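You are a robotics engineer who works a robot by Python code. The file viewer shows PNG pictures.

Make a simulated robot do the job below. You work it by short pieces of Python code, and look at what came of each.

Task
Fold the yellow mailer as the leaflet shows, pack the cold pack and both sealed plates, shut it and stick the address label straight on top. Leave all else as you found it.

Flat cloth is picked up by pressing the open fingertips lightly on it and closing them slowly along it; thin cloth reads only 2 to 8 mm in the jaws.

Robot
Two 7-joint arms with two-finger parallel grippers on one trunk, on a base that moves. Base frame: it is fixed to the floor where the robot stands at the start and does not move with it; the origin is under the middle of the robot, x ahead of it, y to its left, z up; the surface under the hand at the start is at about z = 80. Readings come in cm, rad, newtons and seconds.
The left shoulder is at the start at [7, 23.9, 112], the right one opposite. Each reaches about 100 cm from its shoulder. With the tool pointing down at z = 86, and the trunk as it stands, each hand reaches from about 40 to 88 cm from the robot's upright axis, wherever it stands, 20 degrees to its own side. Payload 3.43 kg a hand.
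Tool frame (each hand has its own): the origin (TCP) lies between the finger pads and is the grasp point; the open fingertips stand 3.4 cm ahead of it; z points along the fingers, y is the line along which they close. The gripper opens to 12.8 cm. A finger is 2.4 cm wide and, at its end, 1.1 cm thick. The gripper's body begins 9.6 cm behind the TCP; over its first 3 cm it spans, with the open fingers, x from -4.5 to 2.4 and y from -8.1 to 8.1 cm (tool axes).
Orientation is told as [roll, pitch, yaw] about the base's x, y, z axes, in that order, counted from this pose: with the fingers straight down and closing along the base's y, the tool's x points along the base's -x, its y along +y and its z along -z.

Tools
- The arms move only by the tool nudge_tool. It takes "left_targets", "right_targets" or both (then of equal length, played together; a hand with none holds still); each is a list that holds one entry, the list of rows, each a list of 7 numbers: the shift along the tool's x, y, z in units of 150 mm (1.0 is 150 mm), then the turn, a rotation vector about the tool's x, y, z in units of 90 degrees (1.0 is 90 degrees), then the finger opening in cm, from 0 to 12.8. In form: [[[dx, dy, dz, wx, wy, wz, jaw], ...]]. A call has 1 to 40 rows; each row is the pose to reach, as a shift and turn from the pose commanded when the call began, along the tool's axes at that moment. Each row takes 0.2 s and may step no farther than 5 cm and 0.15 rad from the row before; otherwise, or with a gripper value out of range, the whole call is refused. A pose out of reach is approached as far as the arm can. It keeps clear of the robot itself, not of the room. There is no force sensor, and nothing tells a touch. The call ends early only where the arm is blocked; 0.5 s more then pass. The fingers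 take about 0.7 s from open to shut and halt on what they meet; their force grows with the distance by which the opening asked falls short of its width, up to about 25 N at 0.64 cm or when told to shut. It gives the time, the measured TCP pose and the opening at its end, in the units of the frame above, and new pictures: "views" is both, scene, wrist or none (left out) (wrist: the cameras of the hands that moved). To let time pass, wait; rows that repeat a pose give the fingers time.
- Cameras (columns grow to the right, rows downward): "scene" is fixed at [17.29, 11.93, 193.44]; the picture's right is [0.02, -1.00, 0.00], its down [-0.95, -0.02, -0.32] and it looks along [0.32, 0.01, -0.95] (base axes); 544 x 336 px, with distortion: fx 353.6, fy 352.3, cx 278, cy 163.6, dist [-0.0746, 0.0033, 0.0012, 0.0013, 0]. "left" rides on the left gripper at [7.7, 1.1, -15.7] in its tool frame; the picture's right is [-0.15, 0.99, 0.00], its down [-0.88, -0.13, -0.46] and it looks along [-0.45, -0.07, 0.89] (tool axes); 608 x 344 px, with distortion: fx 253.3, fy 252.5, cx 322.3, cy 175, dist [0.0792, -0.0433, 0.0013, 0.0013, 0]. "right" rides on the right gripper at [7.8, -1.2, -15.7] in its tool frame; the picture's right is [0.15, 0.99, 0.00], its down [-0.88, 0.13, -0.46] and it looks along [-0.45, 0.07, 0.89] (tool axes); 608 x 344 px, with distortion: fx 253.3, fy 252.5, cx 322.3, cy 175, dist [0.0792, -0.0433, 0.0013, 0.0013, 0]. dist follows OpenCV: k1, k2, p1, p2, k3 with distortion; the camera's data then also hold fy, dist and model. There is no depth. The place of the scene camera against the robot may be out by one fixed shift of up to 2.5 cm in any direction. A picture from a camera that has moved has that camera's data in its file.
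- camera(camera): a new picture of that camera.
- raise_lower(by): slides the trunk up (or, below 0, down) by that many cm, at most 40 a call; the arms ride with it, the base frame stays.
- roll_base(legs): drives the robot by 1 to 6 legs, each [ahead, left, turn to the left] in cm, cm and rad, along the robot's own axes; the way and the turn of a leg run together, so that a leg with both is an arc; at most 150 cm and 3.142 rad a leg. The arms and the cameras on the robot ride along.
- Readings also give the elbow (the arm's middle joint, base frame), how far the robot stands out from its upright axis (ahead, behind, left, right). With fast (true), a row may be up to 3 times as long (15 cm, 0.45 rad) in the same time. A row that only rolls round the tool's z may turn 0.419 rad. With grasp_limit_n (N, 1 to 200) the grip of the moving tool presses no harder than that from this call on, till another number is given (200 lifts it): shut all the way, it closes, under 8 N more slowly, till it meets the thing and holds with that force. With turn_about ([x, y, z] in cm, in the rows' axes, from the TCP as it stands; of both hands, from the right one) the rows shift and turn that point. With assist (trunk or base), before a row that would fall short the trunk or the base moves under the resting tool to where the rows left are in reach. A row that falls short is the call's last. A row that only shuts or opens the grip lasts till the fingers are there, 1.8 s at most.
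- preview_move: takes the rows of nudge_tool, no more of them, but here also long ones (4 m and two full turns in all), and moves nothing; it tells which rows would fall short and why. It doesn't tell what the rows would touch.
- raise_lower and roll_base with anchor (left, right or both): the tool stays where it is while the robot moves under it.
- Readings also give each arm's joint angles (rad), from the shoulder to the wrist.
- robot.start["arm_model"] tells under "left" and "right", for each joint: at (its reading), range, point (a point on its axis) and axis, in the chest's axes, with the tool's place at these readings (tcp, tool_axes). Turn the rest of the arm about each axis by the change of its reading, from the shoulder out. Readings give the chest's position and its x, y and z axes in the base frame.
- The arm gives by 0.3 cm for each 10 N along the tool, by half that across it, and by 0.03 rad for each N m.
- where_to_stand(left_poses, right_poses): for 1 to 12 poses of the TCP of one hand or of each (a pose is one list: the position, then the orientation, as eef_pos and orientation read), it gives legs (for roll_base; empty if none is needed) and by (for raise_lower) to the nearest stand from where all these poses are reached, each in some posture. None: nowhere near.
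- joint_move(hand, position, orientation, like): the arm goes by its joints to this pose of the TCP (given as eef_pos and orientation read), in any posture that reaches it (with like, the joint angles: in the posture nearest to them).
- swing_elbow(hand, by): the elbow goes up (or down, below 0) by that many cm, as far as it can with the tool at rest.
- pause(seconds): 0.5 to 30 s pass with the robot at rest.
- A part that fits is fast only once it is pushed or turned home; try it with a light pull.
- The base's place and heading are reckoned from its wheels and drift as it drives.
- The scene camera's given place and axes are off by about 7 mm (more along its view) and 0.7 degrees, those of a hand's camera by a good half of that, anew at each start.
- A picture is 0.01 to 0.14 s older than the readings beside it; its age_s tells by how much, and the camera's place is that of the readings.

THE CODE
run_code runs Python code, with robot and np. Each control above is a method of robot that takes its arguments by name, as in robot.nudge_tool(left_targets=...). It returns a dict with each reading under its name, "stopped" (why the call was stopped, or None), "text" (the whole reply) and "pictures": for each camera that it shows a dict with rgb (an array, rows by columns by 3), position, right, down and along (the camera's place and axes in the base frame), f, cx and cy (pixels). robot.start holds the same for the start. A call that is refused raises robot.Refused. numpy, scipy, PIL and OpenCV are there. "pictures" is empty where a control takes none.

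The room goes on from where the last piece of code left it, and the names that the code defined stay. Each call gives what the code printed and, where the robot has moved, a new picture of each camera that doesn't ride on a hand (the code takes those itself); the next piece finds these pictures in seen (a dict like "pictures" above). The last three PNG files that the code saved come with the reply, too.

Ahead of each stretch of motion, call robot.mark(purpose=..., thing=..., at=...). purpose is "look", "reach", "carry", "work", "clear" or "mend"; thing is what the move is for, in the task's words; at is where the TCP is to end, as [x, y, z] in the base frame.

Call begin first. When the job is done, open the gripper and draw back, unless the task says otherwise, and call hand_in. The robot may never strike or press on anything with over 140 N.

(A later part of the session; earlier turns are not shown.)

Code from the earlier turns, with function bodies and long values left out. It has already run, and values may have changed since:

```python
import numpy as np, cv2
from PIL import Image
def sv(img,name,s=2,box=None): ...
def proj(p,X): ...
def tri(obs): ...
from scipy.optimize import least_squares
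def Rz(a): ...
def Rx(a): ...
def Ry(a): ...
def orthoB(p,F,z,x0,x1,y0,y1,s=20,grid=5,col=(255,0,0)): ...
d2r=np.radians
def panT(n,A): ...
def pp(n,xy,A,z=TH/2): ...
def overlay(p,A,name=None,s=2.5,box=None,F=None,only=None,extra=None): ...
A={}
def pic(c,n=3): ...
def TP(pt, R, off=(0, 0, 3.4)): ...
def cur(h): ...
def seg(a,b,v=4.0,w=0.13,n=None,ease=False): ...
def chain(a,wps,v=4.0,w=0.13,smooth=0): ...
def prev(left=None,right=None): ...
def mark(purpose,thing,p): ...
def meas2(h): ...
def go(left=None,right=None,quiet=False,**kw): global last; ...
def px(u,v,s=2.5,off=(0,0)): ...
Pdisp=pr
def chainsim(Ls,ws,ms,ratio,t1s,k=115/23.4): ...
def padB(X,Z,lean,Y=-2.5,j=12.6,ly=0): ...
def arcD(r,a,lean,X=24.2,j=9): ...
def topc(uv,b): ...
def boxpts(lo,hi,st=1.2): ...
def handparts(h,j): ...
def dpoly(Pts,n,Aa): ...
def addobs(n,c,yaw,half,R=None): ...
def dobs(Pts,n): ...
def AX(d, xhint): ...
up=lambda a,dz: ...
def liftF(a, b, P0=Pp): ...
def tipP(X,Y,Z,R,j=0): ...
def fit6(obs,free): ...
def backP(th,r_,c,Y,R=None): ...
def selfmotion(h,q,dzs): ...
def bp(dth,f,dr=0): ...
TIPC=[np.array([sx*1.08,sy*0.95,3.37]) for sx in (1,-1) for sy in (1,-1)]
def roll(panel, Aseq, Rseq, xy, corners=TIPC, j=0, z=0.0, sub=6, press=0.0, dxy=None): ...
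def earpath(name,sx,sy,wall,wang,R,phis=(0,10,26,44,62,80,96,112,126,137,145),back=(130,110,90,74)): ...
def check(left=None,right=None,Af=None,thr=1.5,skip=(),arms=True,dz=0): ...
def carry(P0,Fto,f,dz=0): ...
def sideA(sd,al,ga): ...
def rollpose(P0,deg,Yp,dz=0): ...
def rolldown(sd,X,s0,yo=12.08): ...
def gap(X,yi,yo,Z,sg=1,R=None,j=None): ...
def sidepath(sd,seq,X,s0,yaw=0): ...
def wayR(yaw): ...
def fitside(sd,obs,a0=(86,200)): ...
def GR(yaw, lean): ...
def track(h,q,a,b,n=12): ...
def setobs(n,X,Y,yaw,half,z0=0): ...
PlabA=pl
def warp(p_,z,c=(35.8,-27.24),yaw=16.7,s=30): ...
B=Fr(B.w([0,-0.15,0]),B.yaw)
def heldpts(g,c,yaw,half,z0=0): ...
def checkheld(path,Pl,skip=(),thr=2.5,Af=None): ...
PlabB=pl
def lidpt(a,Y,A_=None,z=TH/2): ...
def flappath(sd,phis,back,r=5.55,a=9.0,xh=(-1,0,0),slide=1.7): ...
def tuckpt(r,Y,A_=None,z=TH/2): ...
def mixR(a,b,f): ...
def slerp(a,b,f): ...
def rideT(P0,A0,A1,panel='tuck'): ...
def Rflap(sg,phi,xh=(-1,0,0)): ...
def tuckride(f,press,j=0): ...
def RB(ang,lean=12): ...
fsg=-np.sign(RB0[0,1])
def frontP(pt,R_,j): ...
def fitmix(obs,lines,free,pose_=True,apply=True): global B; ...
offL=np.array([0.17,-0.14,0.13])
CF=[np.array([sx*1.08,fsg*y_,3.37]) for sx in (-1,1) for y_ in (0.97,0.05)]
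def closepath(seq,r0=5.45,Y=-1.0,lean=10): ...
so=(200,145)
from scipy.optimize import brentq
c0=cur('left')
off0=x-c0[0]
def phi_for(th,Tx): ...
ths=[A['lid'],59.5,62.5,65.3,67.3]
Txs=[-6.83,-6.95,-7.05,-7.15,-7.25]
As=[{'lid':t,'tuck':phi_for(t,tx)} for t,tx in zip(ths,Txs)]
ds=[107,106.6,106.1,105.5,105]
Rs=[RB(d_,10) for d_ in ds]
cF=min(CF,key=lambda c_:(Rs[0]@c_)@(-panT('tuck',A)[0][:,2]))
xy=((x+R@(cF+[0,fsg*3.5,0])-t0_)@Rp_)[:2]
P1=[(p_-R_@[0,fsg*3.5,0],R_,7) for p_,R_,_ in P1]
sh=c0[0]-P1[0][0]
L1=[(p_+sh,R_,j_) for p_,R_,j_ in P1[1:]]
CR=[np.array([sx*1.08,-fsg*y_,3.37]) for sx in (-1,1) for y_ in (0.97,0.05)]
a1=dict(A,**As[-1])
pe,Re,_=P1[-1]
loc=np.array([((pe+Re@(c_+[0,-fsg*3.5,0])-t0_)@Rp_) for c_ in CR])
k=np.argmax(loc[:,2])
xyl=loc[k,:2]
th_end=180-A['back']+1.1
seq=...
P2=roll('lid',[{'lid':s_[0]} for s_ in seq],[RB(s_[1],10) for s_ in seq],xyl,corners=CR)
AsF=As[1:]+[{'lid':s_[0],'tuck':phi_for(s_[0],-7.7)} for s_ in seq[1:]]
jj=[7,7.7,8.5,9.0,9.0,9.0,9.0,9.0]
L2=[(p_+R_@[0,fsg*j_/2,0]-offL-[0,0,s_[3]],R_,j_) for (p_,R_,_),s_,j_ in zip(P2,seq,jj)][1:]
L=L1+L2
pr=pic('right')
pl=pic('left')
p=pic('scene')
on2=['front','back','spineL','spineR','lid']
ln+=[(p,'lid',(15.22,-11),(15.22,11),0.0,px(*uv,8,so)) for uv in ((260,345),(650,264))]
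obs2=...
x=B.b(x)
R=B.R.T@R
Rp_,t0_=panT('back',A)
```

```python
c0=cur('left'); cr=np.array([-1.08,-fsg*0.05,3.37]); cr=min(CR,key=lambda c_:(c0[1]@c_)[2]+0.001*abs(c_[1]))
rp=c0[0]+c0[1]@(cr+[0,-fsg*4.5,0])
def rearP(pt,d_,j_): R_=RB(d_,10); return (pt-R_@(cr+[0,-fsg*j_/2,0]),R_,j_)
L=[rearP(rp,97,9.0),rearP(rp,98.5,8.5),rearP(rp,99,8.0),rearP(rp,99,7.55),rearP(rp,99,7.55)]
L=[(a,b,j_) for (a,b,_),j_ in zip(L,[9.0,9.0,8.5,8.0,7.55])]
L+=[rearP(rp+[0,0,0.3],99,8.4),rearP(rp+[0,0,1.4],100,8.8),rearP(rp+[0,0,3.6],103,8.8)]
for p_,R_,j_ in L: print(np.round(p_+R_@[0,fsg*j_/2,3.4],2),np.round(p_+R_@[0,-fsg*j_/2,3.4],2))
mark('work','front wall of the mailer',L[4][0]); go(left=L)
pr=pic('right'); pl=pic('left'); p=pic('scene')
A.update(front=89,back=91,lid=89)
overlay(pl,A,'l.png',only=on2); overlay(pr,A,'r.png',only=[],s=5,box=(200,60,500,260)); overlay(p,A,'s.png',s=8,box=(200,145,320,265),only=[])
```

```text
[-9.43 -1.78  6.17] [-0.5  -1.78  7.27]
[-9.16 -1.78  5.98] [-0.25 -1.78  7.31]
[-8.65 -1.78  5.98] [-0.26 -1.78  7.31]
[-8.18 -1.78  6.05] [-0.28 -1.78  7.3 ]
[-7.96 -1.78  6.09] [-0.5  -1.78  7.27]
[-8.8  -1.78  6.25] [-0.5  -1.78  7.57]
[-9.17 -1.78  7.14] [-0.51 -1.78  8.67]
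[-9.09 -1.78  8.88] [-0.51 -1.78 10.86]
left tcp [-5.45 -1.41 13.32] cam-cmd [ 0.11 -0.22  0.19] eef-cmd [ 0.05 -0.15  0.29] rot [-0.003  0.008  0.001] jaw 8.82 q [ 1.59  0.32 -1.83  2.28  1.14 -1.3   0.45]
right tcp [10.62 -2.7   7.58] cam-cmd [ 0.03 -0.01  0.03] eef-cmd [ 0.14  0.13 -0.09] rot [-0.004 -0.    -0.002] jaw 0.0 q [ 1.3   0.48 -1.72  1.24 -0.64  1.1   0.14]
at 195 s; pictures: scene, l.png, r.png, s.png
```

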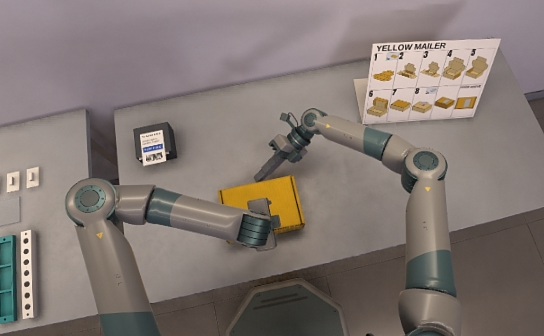

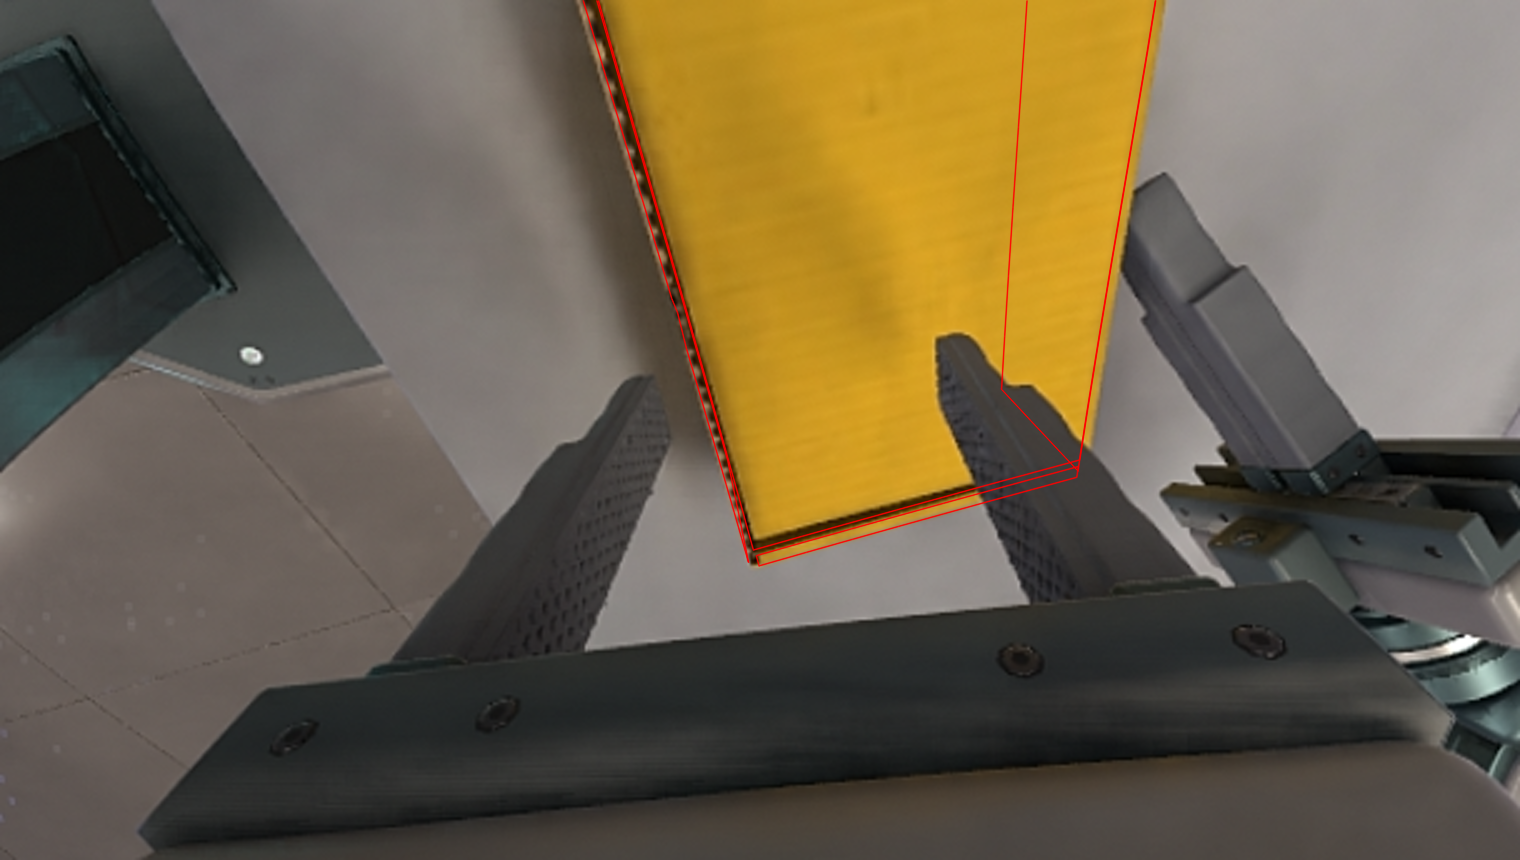

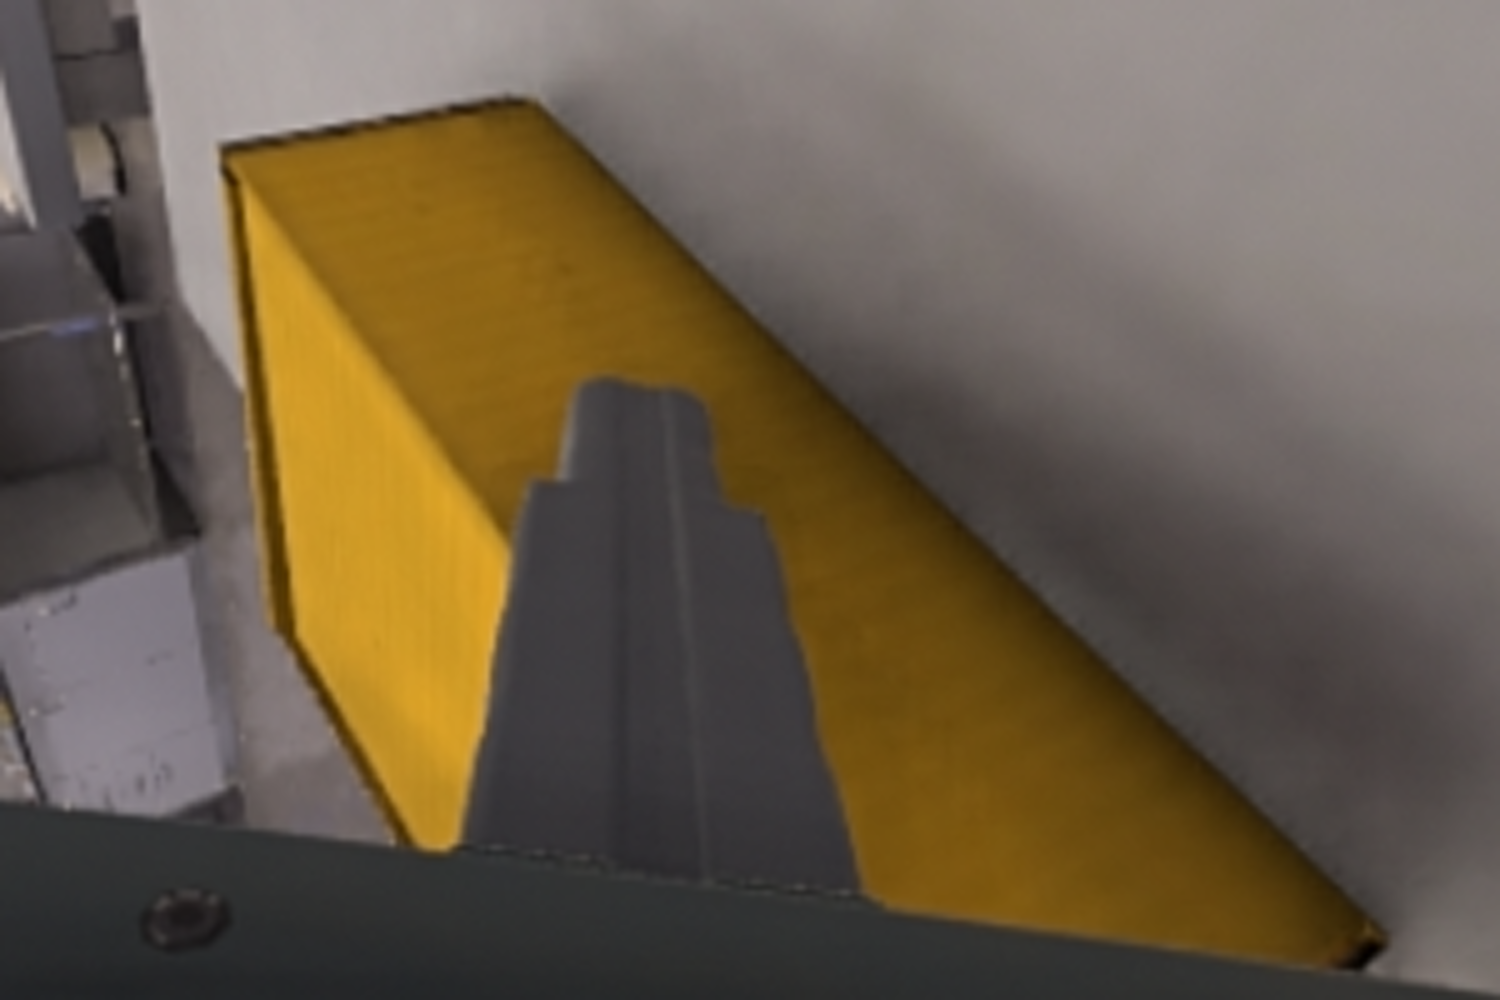

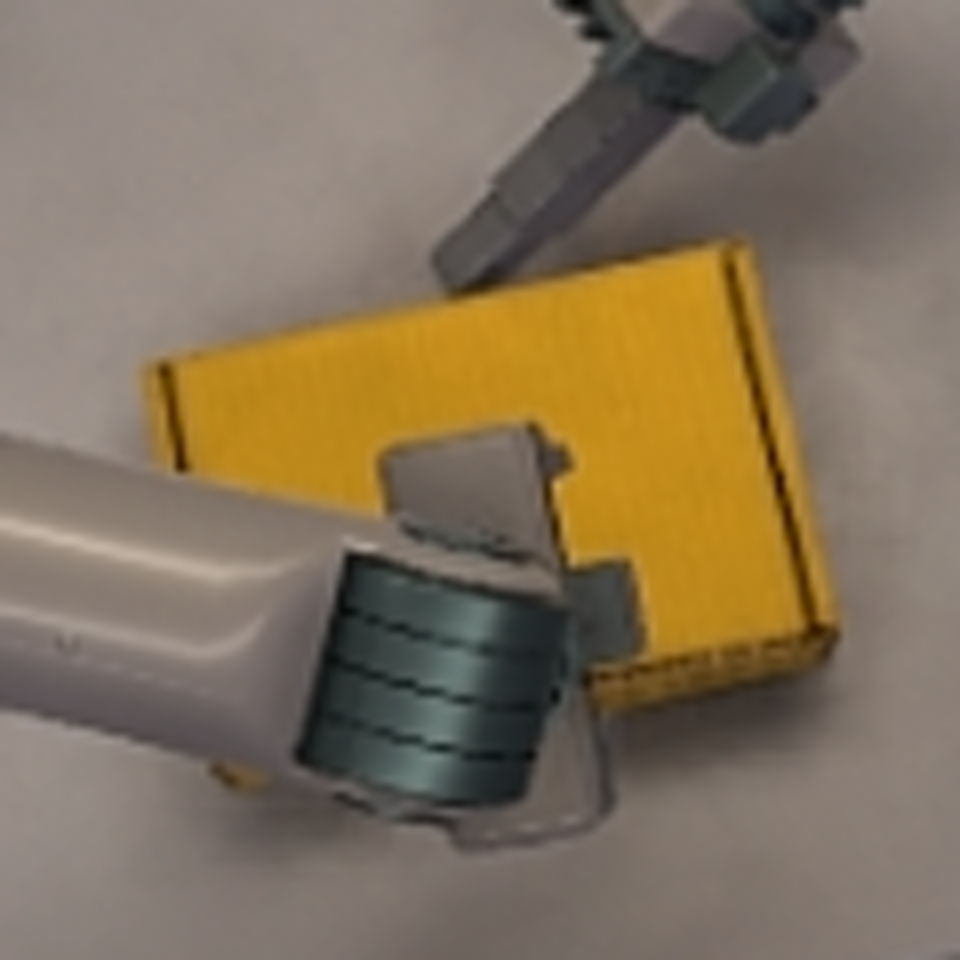

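```python
def tocal(q,c):
    return q
sv(p['rgb'],'s.png',s=16,box=(128,118,182,172))
im=np.concatenate([cv2.resize(PlabA['rgb'][200:270,240:380],None,fx=6,fy=6,interpolation=cv2.INTER_CUBIC),cv2.resize(PlabB['rgb'][85:155,508:608],(600,420),interpolation=cv2.INTER_CUBIC)],1); Image.fromarray(im.astype(np.uint8)).save('a.png')
print(type(Pdisp),list(Pdisp.keys()) if isinstance(Pdisp,dict) else '')
sv(Pdisp['rgb'],'d.png',s=2.5)
```

```text
<class 'dict'> ['position', 'right', 'down', 'along', 'f', 'cx', 'cy', 'fy', 'dist', 'model', 'age_s', 'rgb', 'raw']
at 195 s; pictures: s.png, a.png, d.png
```

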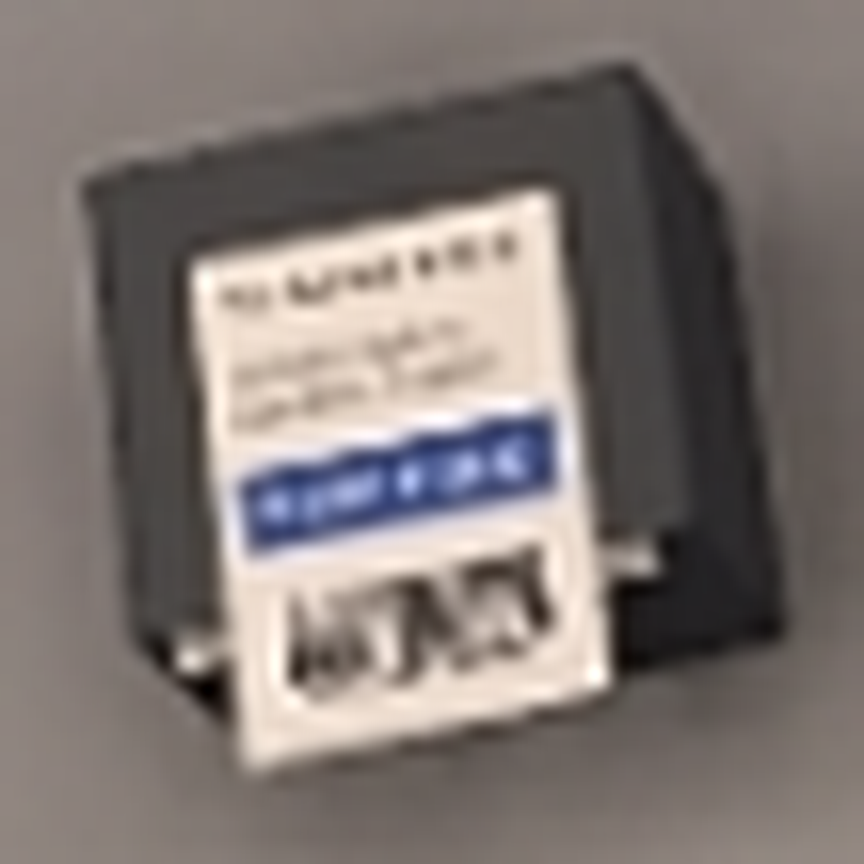

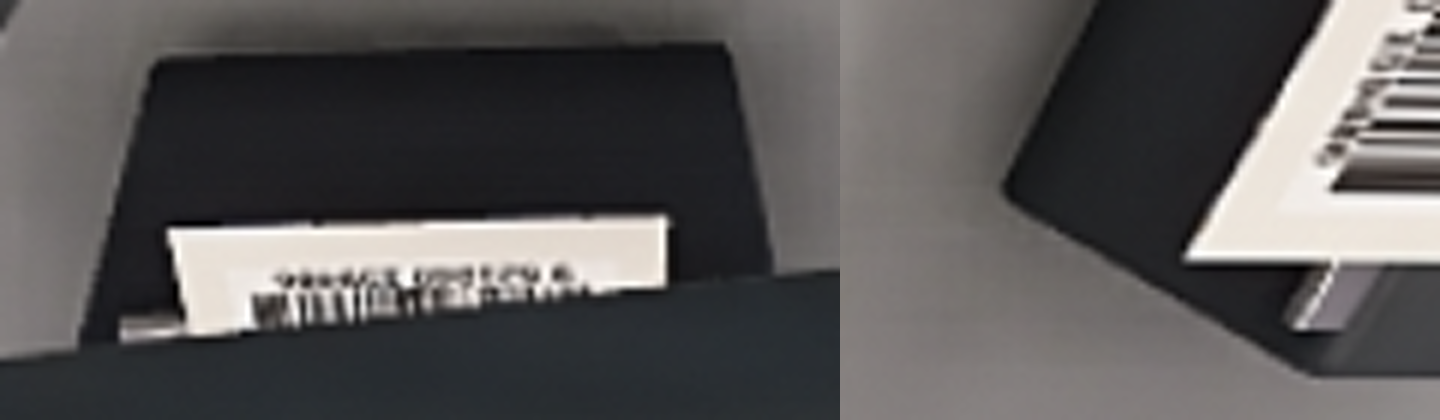

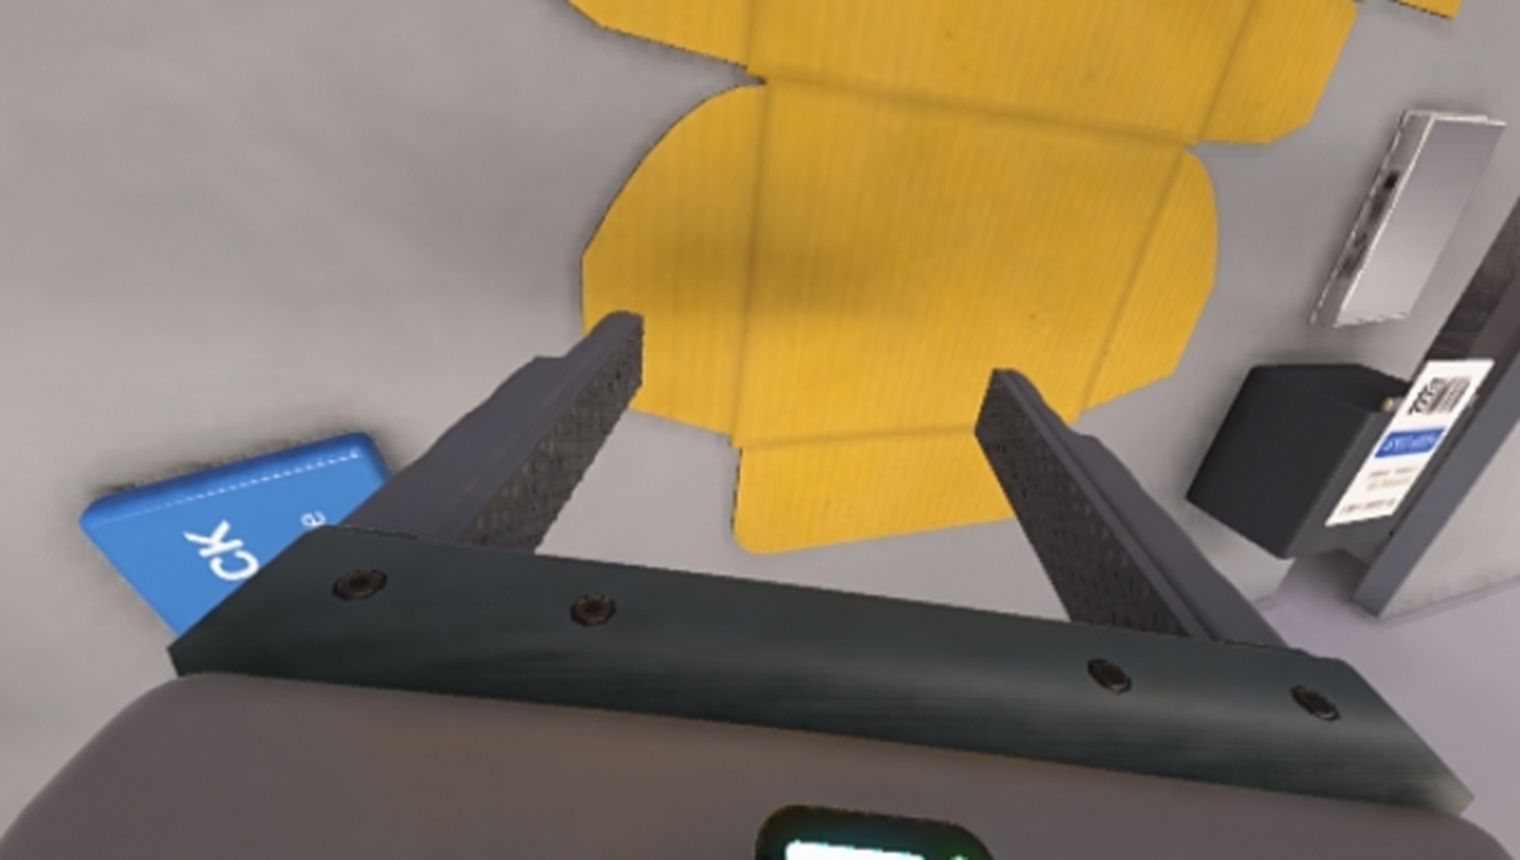

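```python
S_=lambda u,v:(p,px(u,v,16,(128,118))); A_=lambda u,v:(PlabA,px(u,v,6,(240,200))); B_=lambda u,v:(PlabB,px(u-840,v,6,(508,85))); D_=lambda u,v:(Pdisp,px(u,v))
pts={'near right':[S_(613,690),A_(167,229),B_(1184,262),D_(1426,361)],'near left':[S_(249,773),A_(669,215),D_(1494,360)],'far right':[S_(551,187),D_(1325,525)],'far left':[S_(190,263),D_(1393,514)],'bar right':[S_(655,560),A_(122,332),B_(1300,326)],'body base near right':[S_(788,638),A_(155,62),B_(1003,188),D_(1253,367)]}
LP={}
for k,o_ in pts.items():
    X_,e=tri(o_); LP[k]=B.b(X_); print(k,np.round(LP[k],2),e)
X_,e=tri(pts['near right'][:3]); print('without old picture',np.round(B.b(X_),2),e)
X_,e=tri(pts['near left'][:2]); print('without old picture',np.round(B.b(X_),2),e)
```

```text
near right [21.11 27.41  7.29] [0.05, 0.03, 0.06, 0.03]
near left [20.84 35.    7.36] [0.08, 0.05, 0.05]
far right [32.45 27.61  7.4 ] [0.03, 0.03]
far left [32.27 35.26  7.46] [0.02, 0.02]
bar right [23.76 26.32  7.12] [0.05, 0.03, 0.06]
body base near right [24.52 25.5  -0.08] [0.06, 0.05, 0.1, 0.05]
without old picture [21.04 27.43  7.36] [0.01, 0.04, 0.05]
without old picture [20.81 35.    7.36] [0.06, 0.06]
at 195 s; pictures: none, as the robot has not moved
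```

```python
yl=1.4; near=np.array([20.93,31.22,7.36]); ul=Rz(d2r(yl))@[1,0,0]
setobs('disp',30.0,31.3,yl,(5.8,5.8,3.66)); setobs('label',*(near+5.7*ul)[:2],yl,(5.7,3.8,0.03),7.33); setobs('bar',24.0,31.3,yl,(0.33,5.0,0.33),6.7)
c0=cur('left')
Rlab=Rz(d2r(yl))@RB(173,0); dl=-Rlab[:,2]
gtip=near+1.85*ul+[0,0,-0.03]
preL=tipP(*(gtip+dl*5.5),Rlab,3.6)
L=chain(c0,[tipP(0,4,13,RB(106,8),7.5),tipP(9,17,14.5,RB(122,5),5.5),tipP(14.5,27.5,12,RB(150,2),3.6),preL],v=4.2,w=0.14,smooth=1)
check(left=L,thr=3.0,skip=('right',)); prev(left=L)
check(left=[tipP(*gtip,Rlab,3.6)],thr=3.0,skip=('right',),arms=False)
```

```text
13 rows: left/f-/front 2.3@0; left/f-/lid 2.2@0; left/f-/tuck 2.3@0; left/body/table 2.8@12; hands 7.9@0
left q end [ 1.08  0.96 -1.94  2.02 -0.68 -1.3   0.5 ] min [ 1.08  0.41 -1.97  2.02 -0.68 -1.3   0.12] max [ 1.69  1.01 -1.83  2.33  1.15 -1.21  0.5 ]
13 rows; every row is in reach
1 rows: left/f-/disp 1.6@0; left/f-/label 1.6@0; left/f-/bar 1.6@0; left/f+/disp 2.2@0; left/f+/label 1.7@0; left/f+/bar 1.9@0; left/body/table 2.2@0; hands 25.6@0
at 195 s; pictures: scene
```

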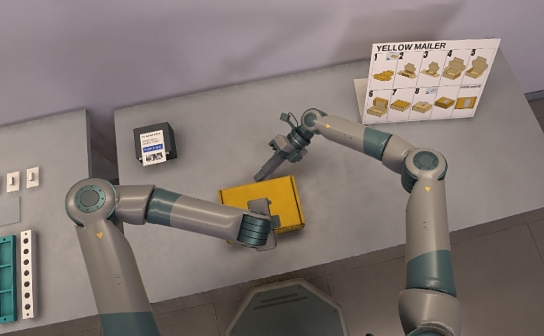

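```python
mark('reach','address label',TP(gtip,Rlab)); go(left=L)
pl=pic('left'); p=pic('scene')
ex=[np.array([LP[k] for k in ('near right','near left','far left','far right','near right')])]
overlay(pl,A,'l.png',only=[],extra=ex); sv(pl['rgb'],'l2.png',s=8,box=(240,60,420,180)); overlay(p,A,'s.png',s=8,box=(200,145,320,265),only=[])
```

```text
left tcp [14.02 30.96  8.61] cam-cmd [ 0.08 -0.09  0.2 ] eef-cmd [ 0.09 -0.14  0.1 ] rot [-0.005  0.008 -0.002] jaw 3.61 q [ 1.14  0.94 -2.02  2.04 -0.66 -1.33  0.53]
right tcp [10.58 -2.48  7.5 ] cam-cmd [-0.01  0.2  -0.05] eef-cmd [ 0.3   0.21 -0.12] rot [-0.005  0.    -0.004] jaw 0.0 q [ 1.3   0.48 -1.72  1.24 -0.64  1.1   0.14]
at 199 s; pictures: scene, l.png, l2.png, s.png
```

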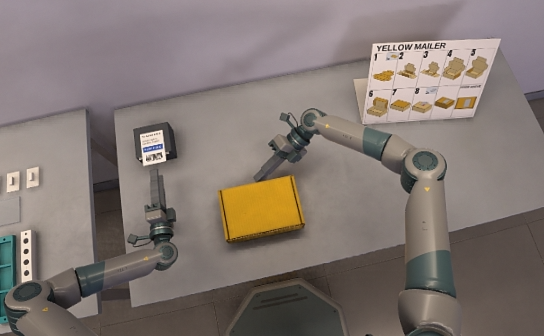

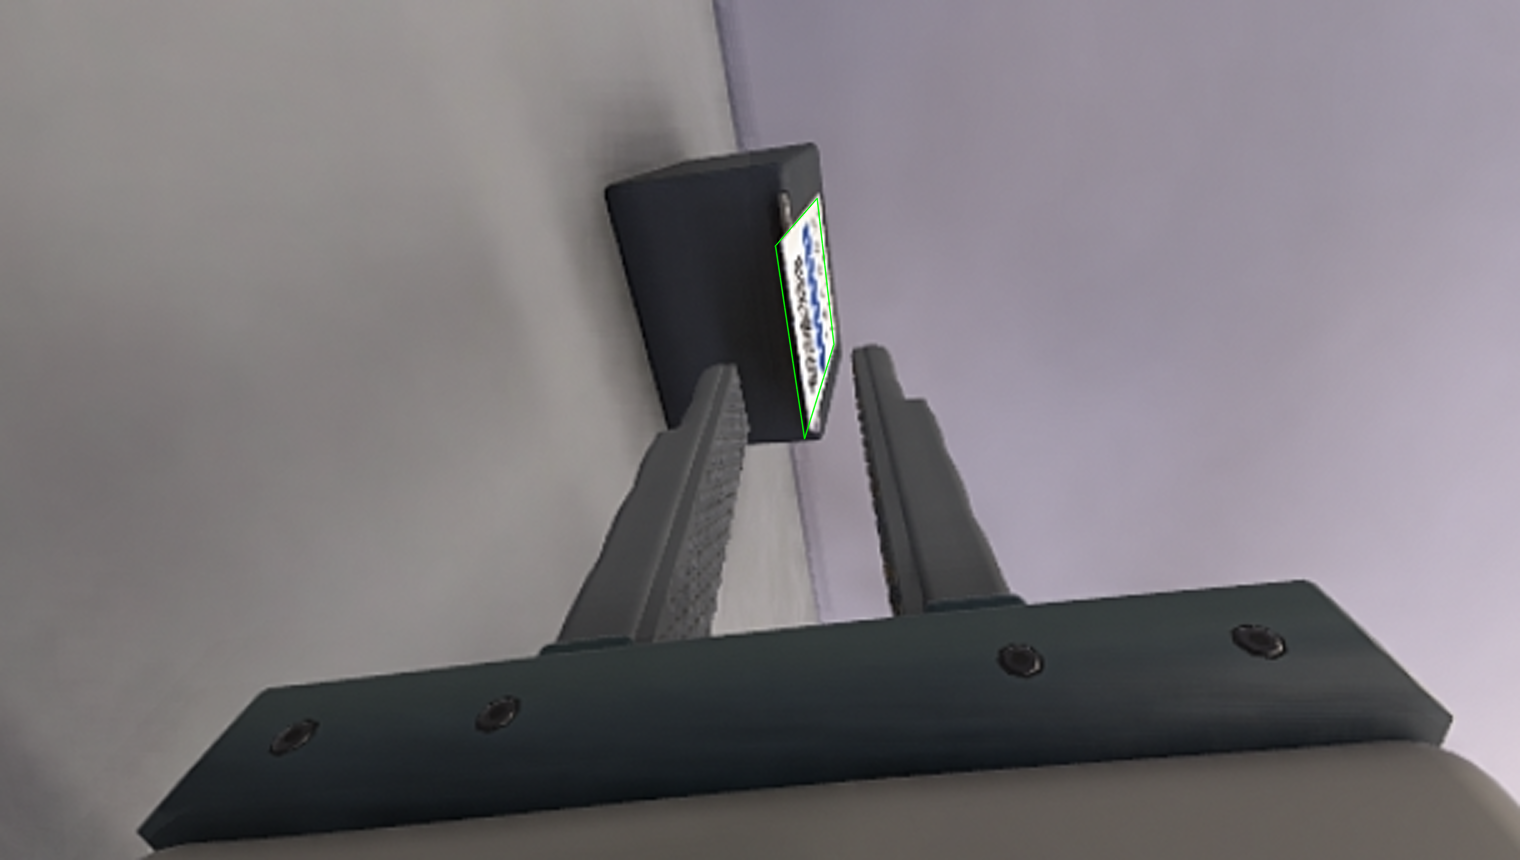

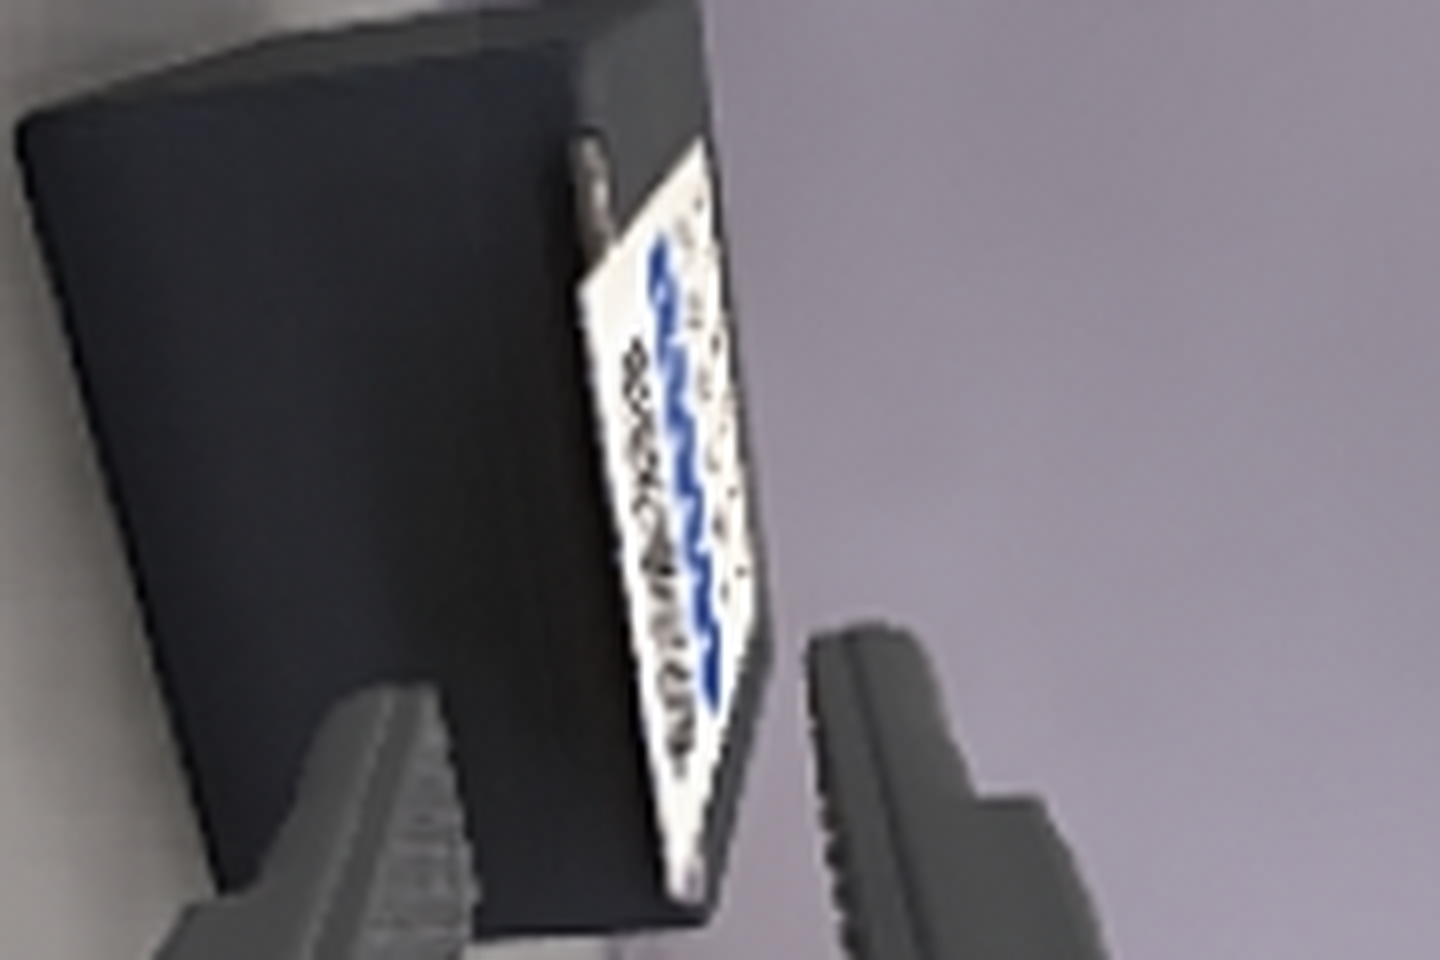

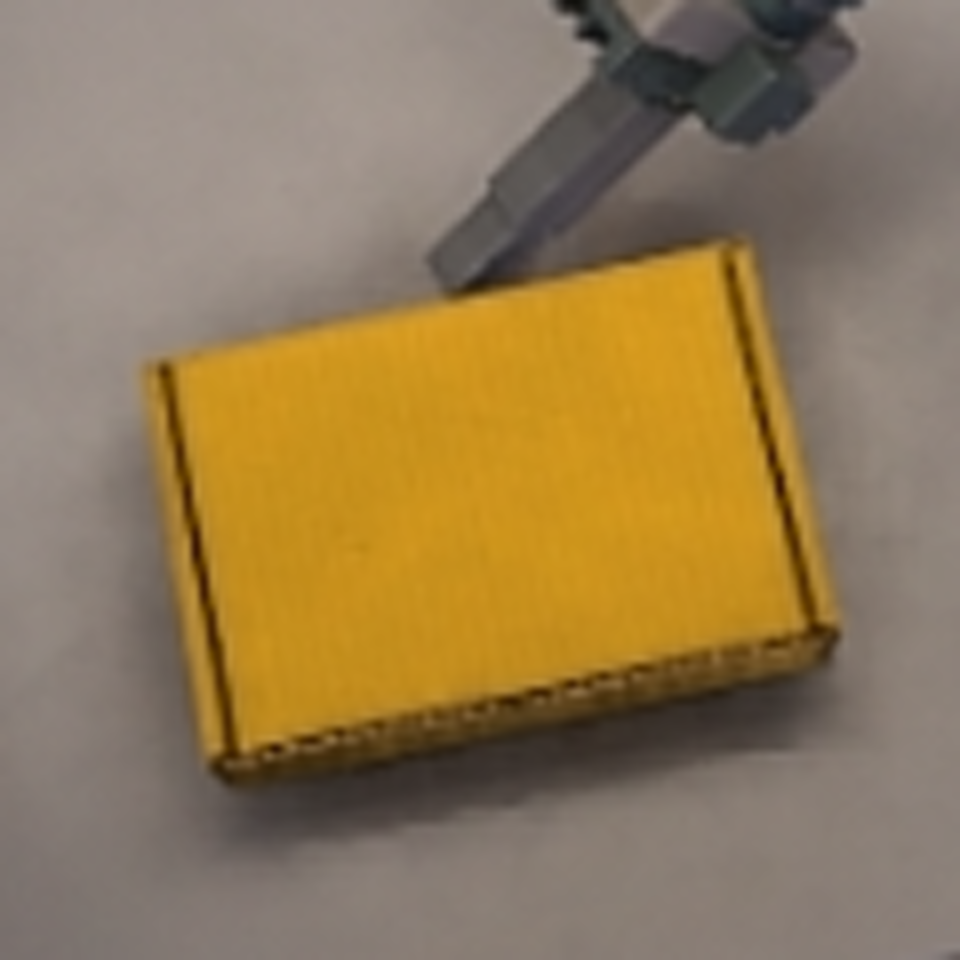

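```python
offL=np.array([0.08,-0.1,0.16])
g=tipP(*(gtip-offL+[0,0,0.05]),Rlab,2.4)
L=seg(cur('left'),g,n=3,ease=True)+[(g[0],Rlab,0)]
go(left=L,grasp_limit_n=200)
pl=pic('left'); p=pic('scene')
overlay(pl,A,'l.png',only=[],extra=ex,s=7,box=(230,50,420,190)); sv(p['rgb'],'s.png',s=14,box=(128,118,182,180))
```

```text
left tcp [19.41 31.12  7.99] cam-cmd [ 0.09 -0.17  0.36] eef-cmd [ 0.14 -0.23  0.49] rot [-0.    -0.011 -0.001] jaw 0.08 q [ 1.18  0.88 -2.01  1.88 -0.63 -1.25  0.58]
right tcp [10.63 -2.54  7.53] cam-cmd [ 0.04  0.15 -0.02] eef-cmd [ 0.28  0.16 -0.12] rot [-0.007  0.001 -0.004] jaw 0.0 q [ 1.3   0.48 -1.72  1.24 -0.64  1.1   0.14]
at 201 s; pictures: scene, l.png, s.png
```

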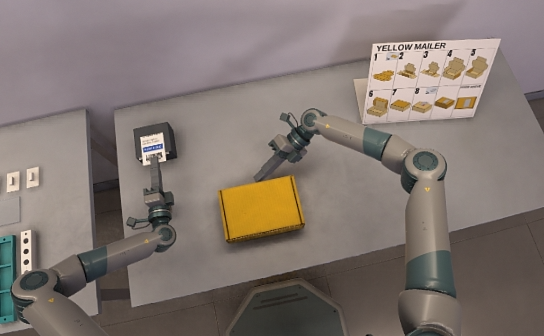

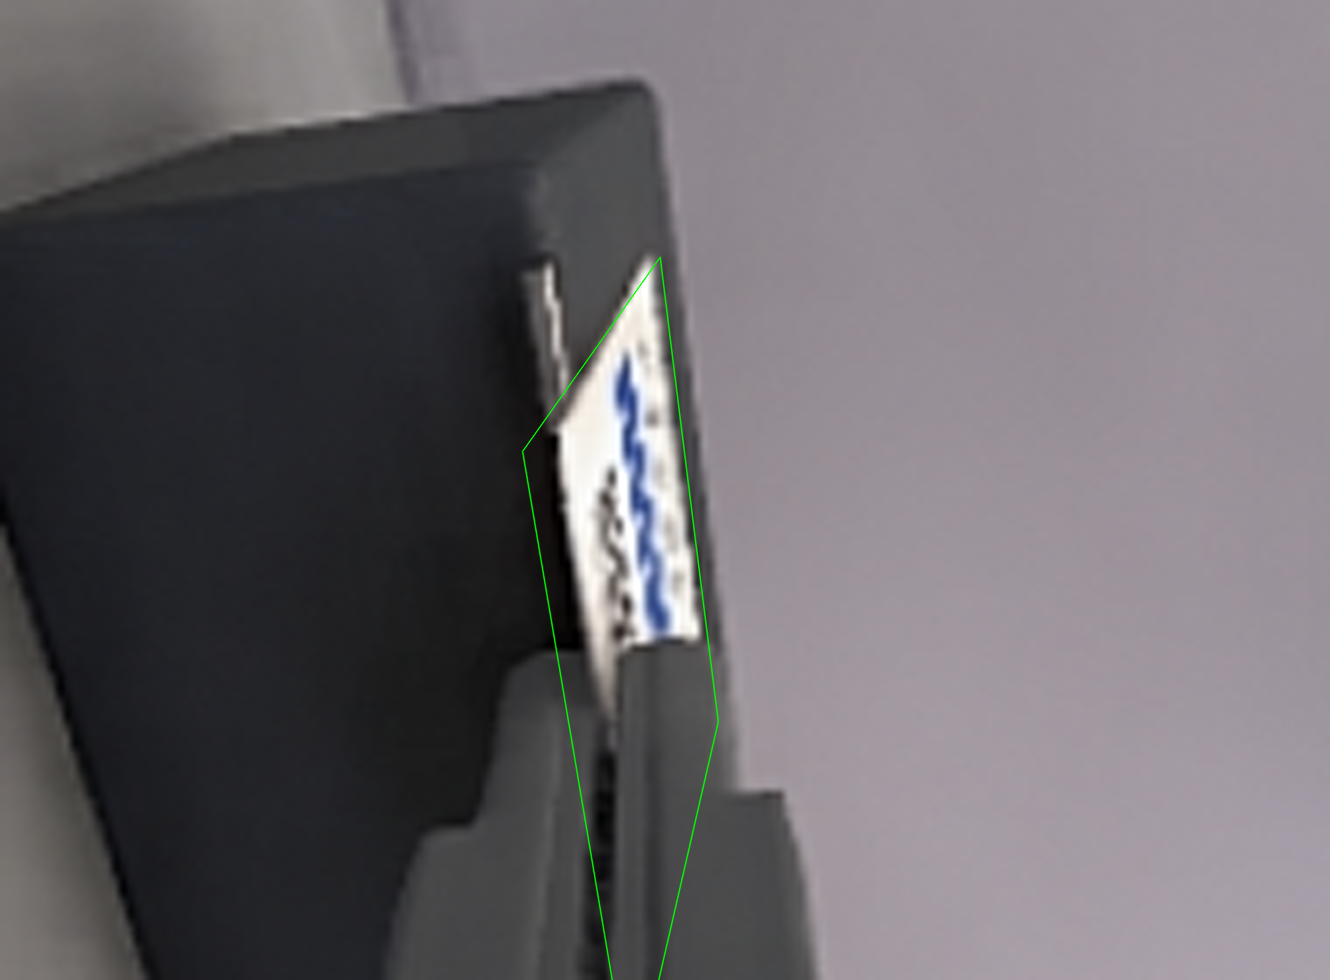

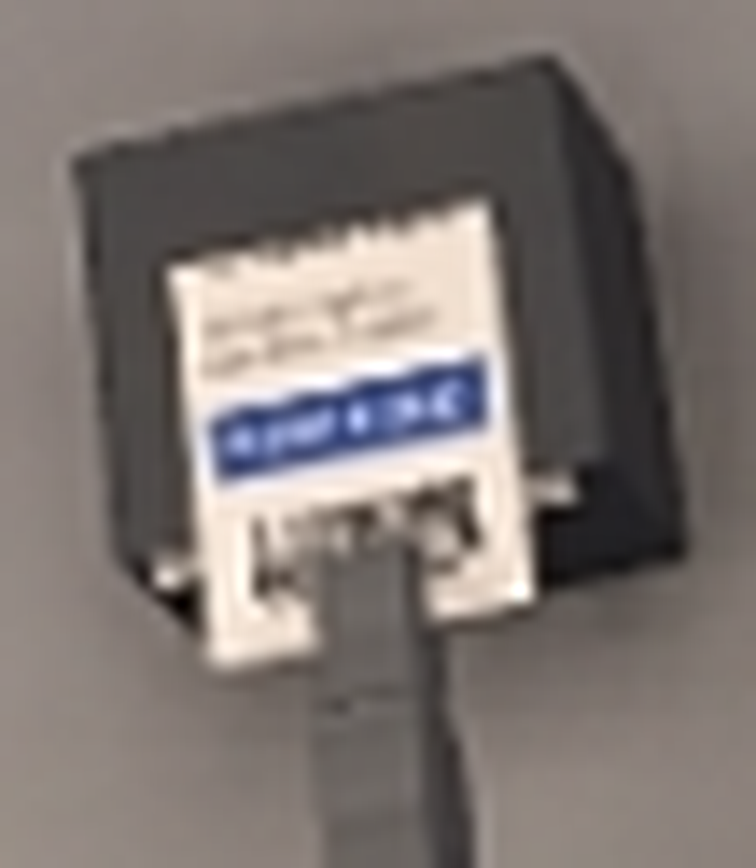

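```python
c0=cur('left')
L=[(c0[0]+np.array(d_),c0[1],0) for d_ in ([-0.4,0,0.8],[-1.4,0,1.9],[-3.2,0,3.0],[-5.5,-0.1,3.8])]
mark('carry','address label',TP((-3.9,0,9.3),Rlab)); go(left=L)
pl=pic('left'); p=pic('scene')
overlay(pl,A,'l.png',only=[],extra=ex,s=7,box=(230,50,420,190)); sv(p['rgb'],'s.png',s=12,box=(128,118,182,195))
```

```text
left tcp [13.87 31.05 11.51] cam-cmd [ 0.05 -0.13  0.07] eef-cmd [ 0.16 -0.08  0.23] rot [-0.001  0.007 -0.002] jaw 0.0 q [ 1.2   0.98 -2.02  2.11 -0.62 -1.33  0.48]
right tcp [10.66 -2.51  7.5 ] cam-cmd [ 0.07  0.18 -0.05] eef-cmd [ 0.33  0.19 -0.15] rot [-0.007  0.001 -0.004] jaw 0.0 q [ 1.3   0.48 -1.72  1.24 -0.64  1.1   0.14]
at 202 s; pictures: scene, l.png, s.png
```

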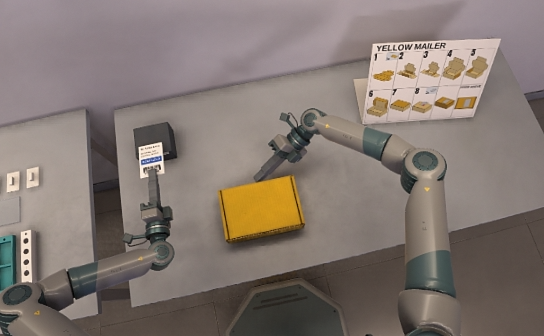

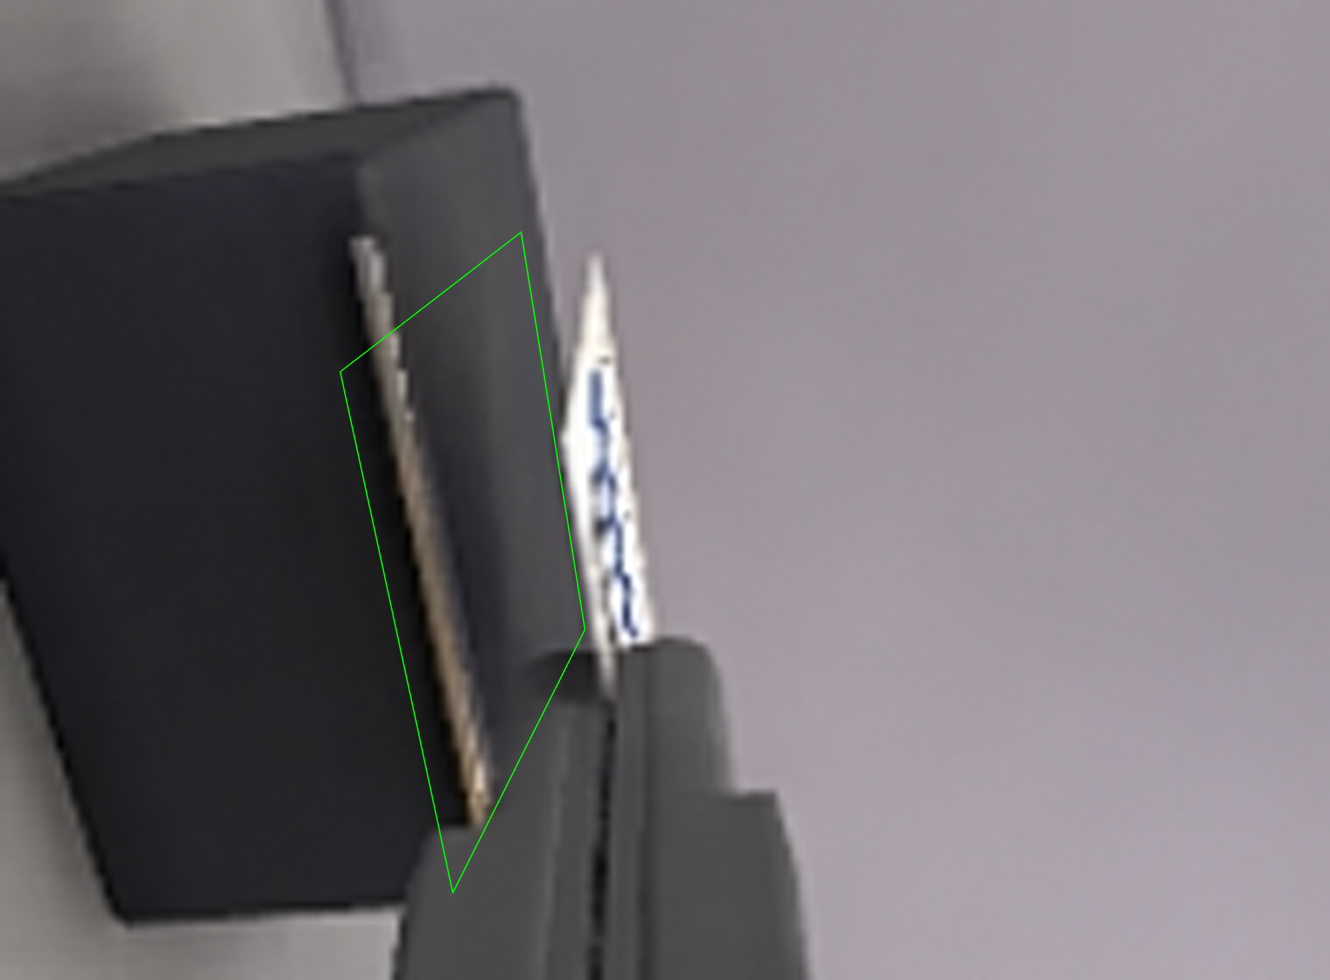

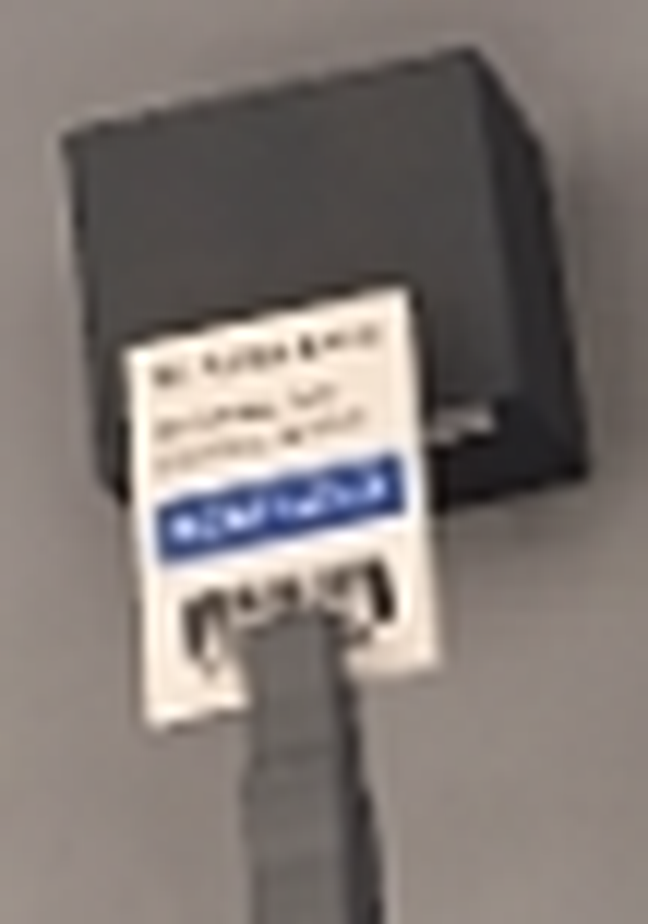

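```python
x,R=meas2('left'); x=B.b(x); R=B.R.T@R
def labcorners(v):
    # v: overlap, side shift, yaw in the pad plane, pitch ; tool frame
    ov,sx,ya,pi_=v; c_=np.array([[3.8,0,0],[-3.8,0,0],[-3.8,0,11.4],[3.8,0,11.4]]); 
    return (c_-[0,0,ov])@(Ry(d2r(ya))@Rx(d2r(pi_))).T+[sx,0,3.4]
so2=(128,118)
lo_=[(p,0,px(146,730,12,so2)),(p,1,px(440,664,12,so2)),(p,2,px(410,286,12,so2)),(p,3,px(124,349,12,so2)),(pl,0,px(563,437,7,(230,50))),(pl,3,px(596,250,7,(230,50)))]
s=least_squares(lambda v:np.concatenate([proj(p_,B.w(x+R@labcorners(v)[i]))-np.array(uv) for p_,i,uv in lo_]),[1.85,0,0,0]); vlab=s.x; print(np.round(vlab,2),np.round(s.fun,1))
pr=pic('right')
ob=[(p,'sideL',(-7.94,19.52),px(210,766,8,so)),(p,'sideR',(-7.94,-19.52),px(836,630,8,so)),(p,'sideL',(7.94,19.52),px(144,366,8,so)),(p,'sideR',(7.94,-19.52),px(747,240,8,so))]
im=overlay(p,A,'s.png',s=8,box=(200,145,320,265),only=on2); overlay(pr,A,'r.png',only=on2,s=5,box=(200,60,500,260))
sv(orthoB(p,B,7.75,-11,11,-15,15,s=36),'o.png',s=1)
```

```text
[1.87 0.13 0.42 0.26] [-0.1 -0.1 -0.4 -0.  -0.9  0.4 -0.2  0.3  1.7 -0.2  0.6  0.3]
at 202 s; pictures: s.png, r.png, o.png
```

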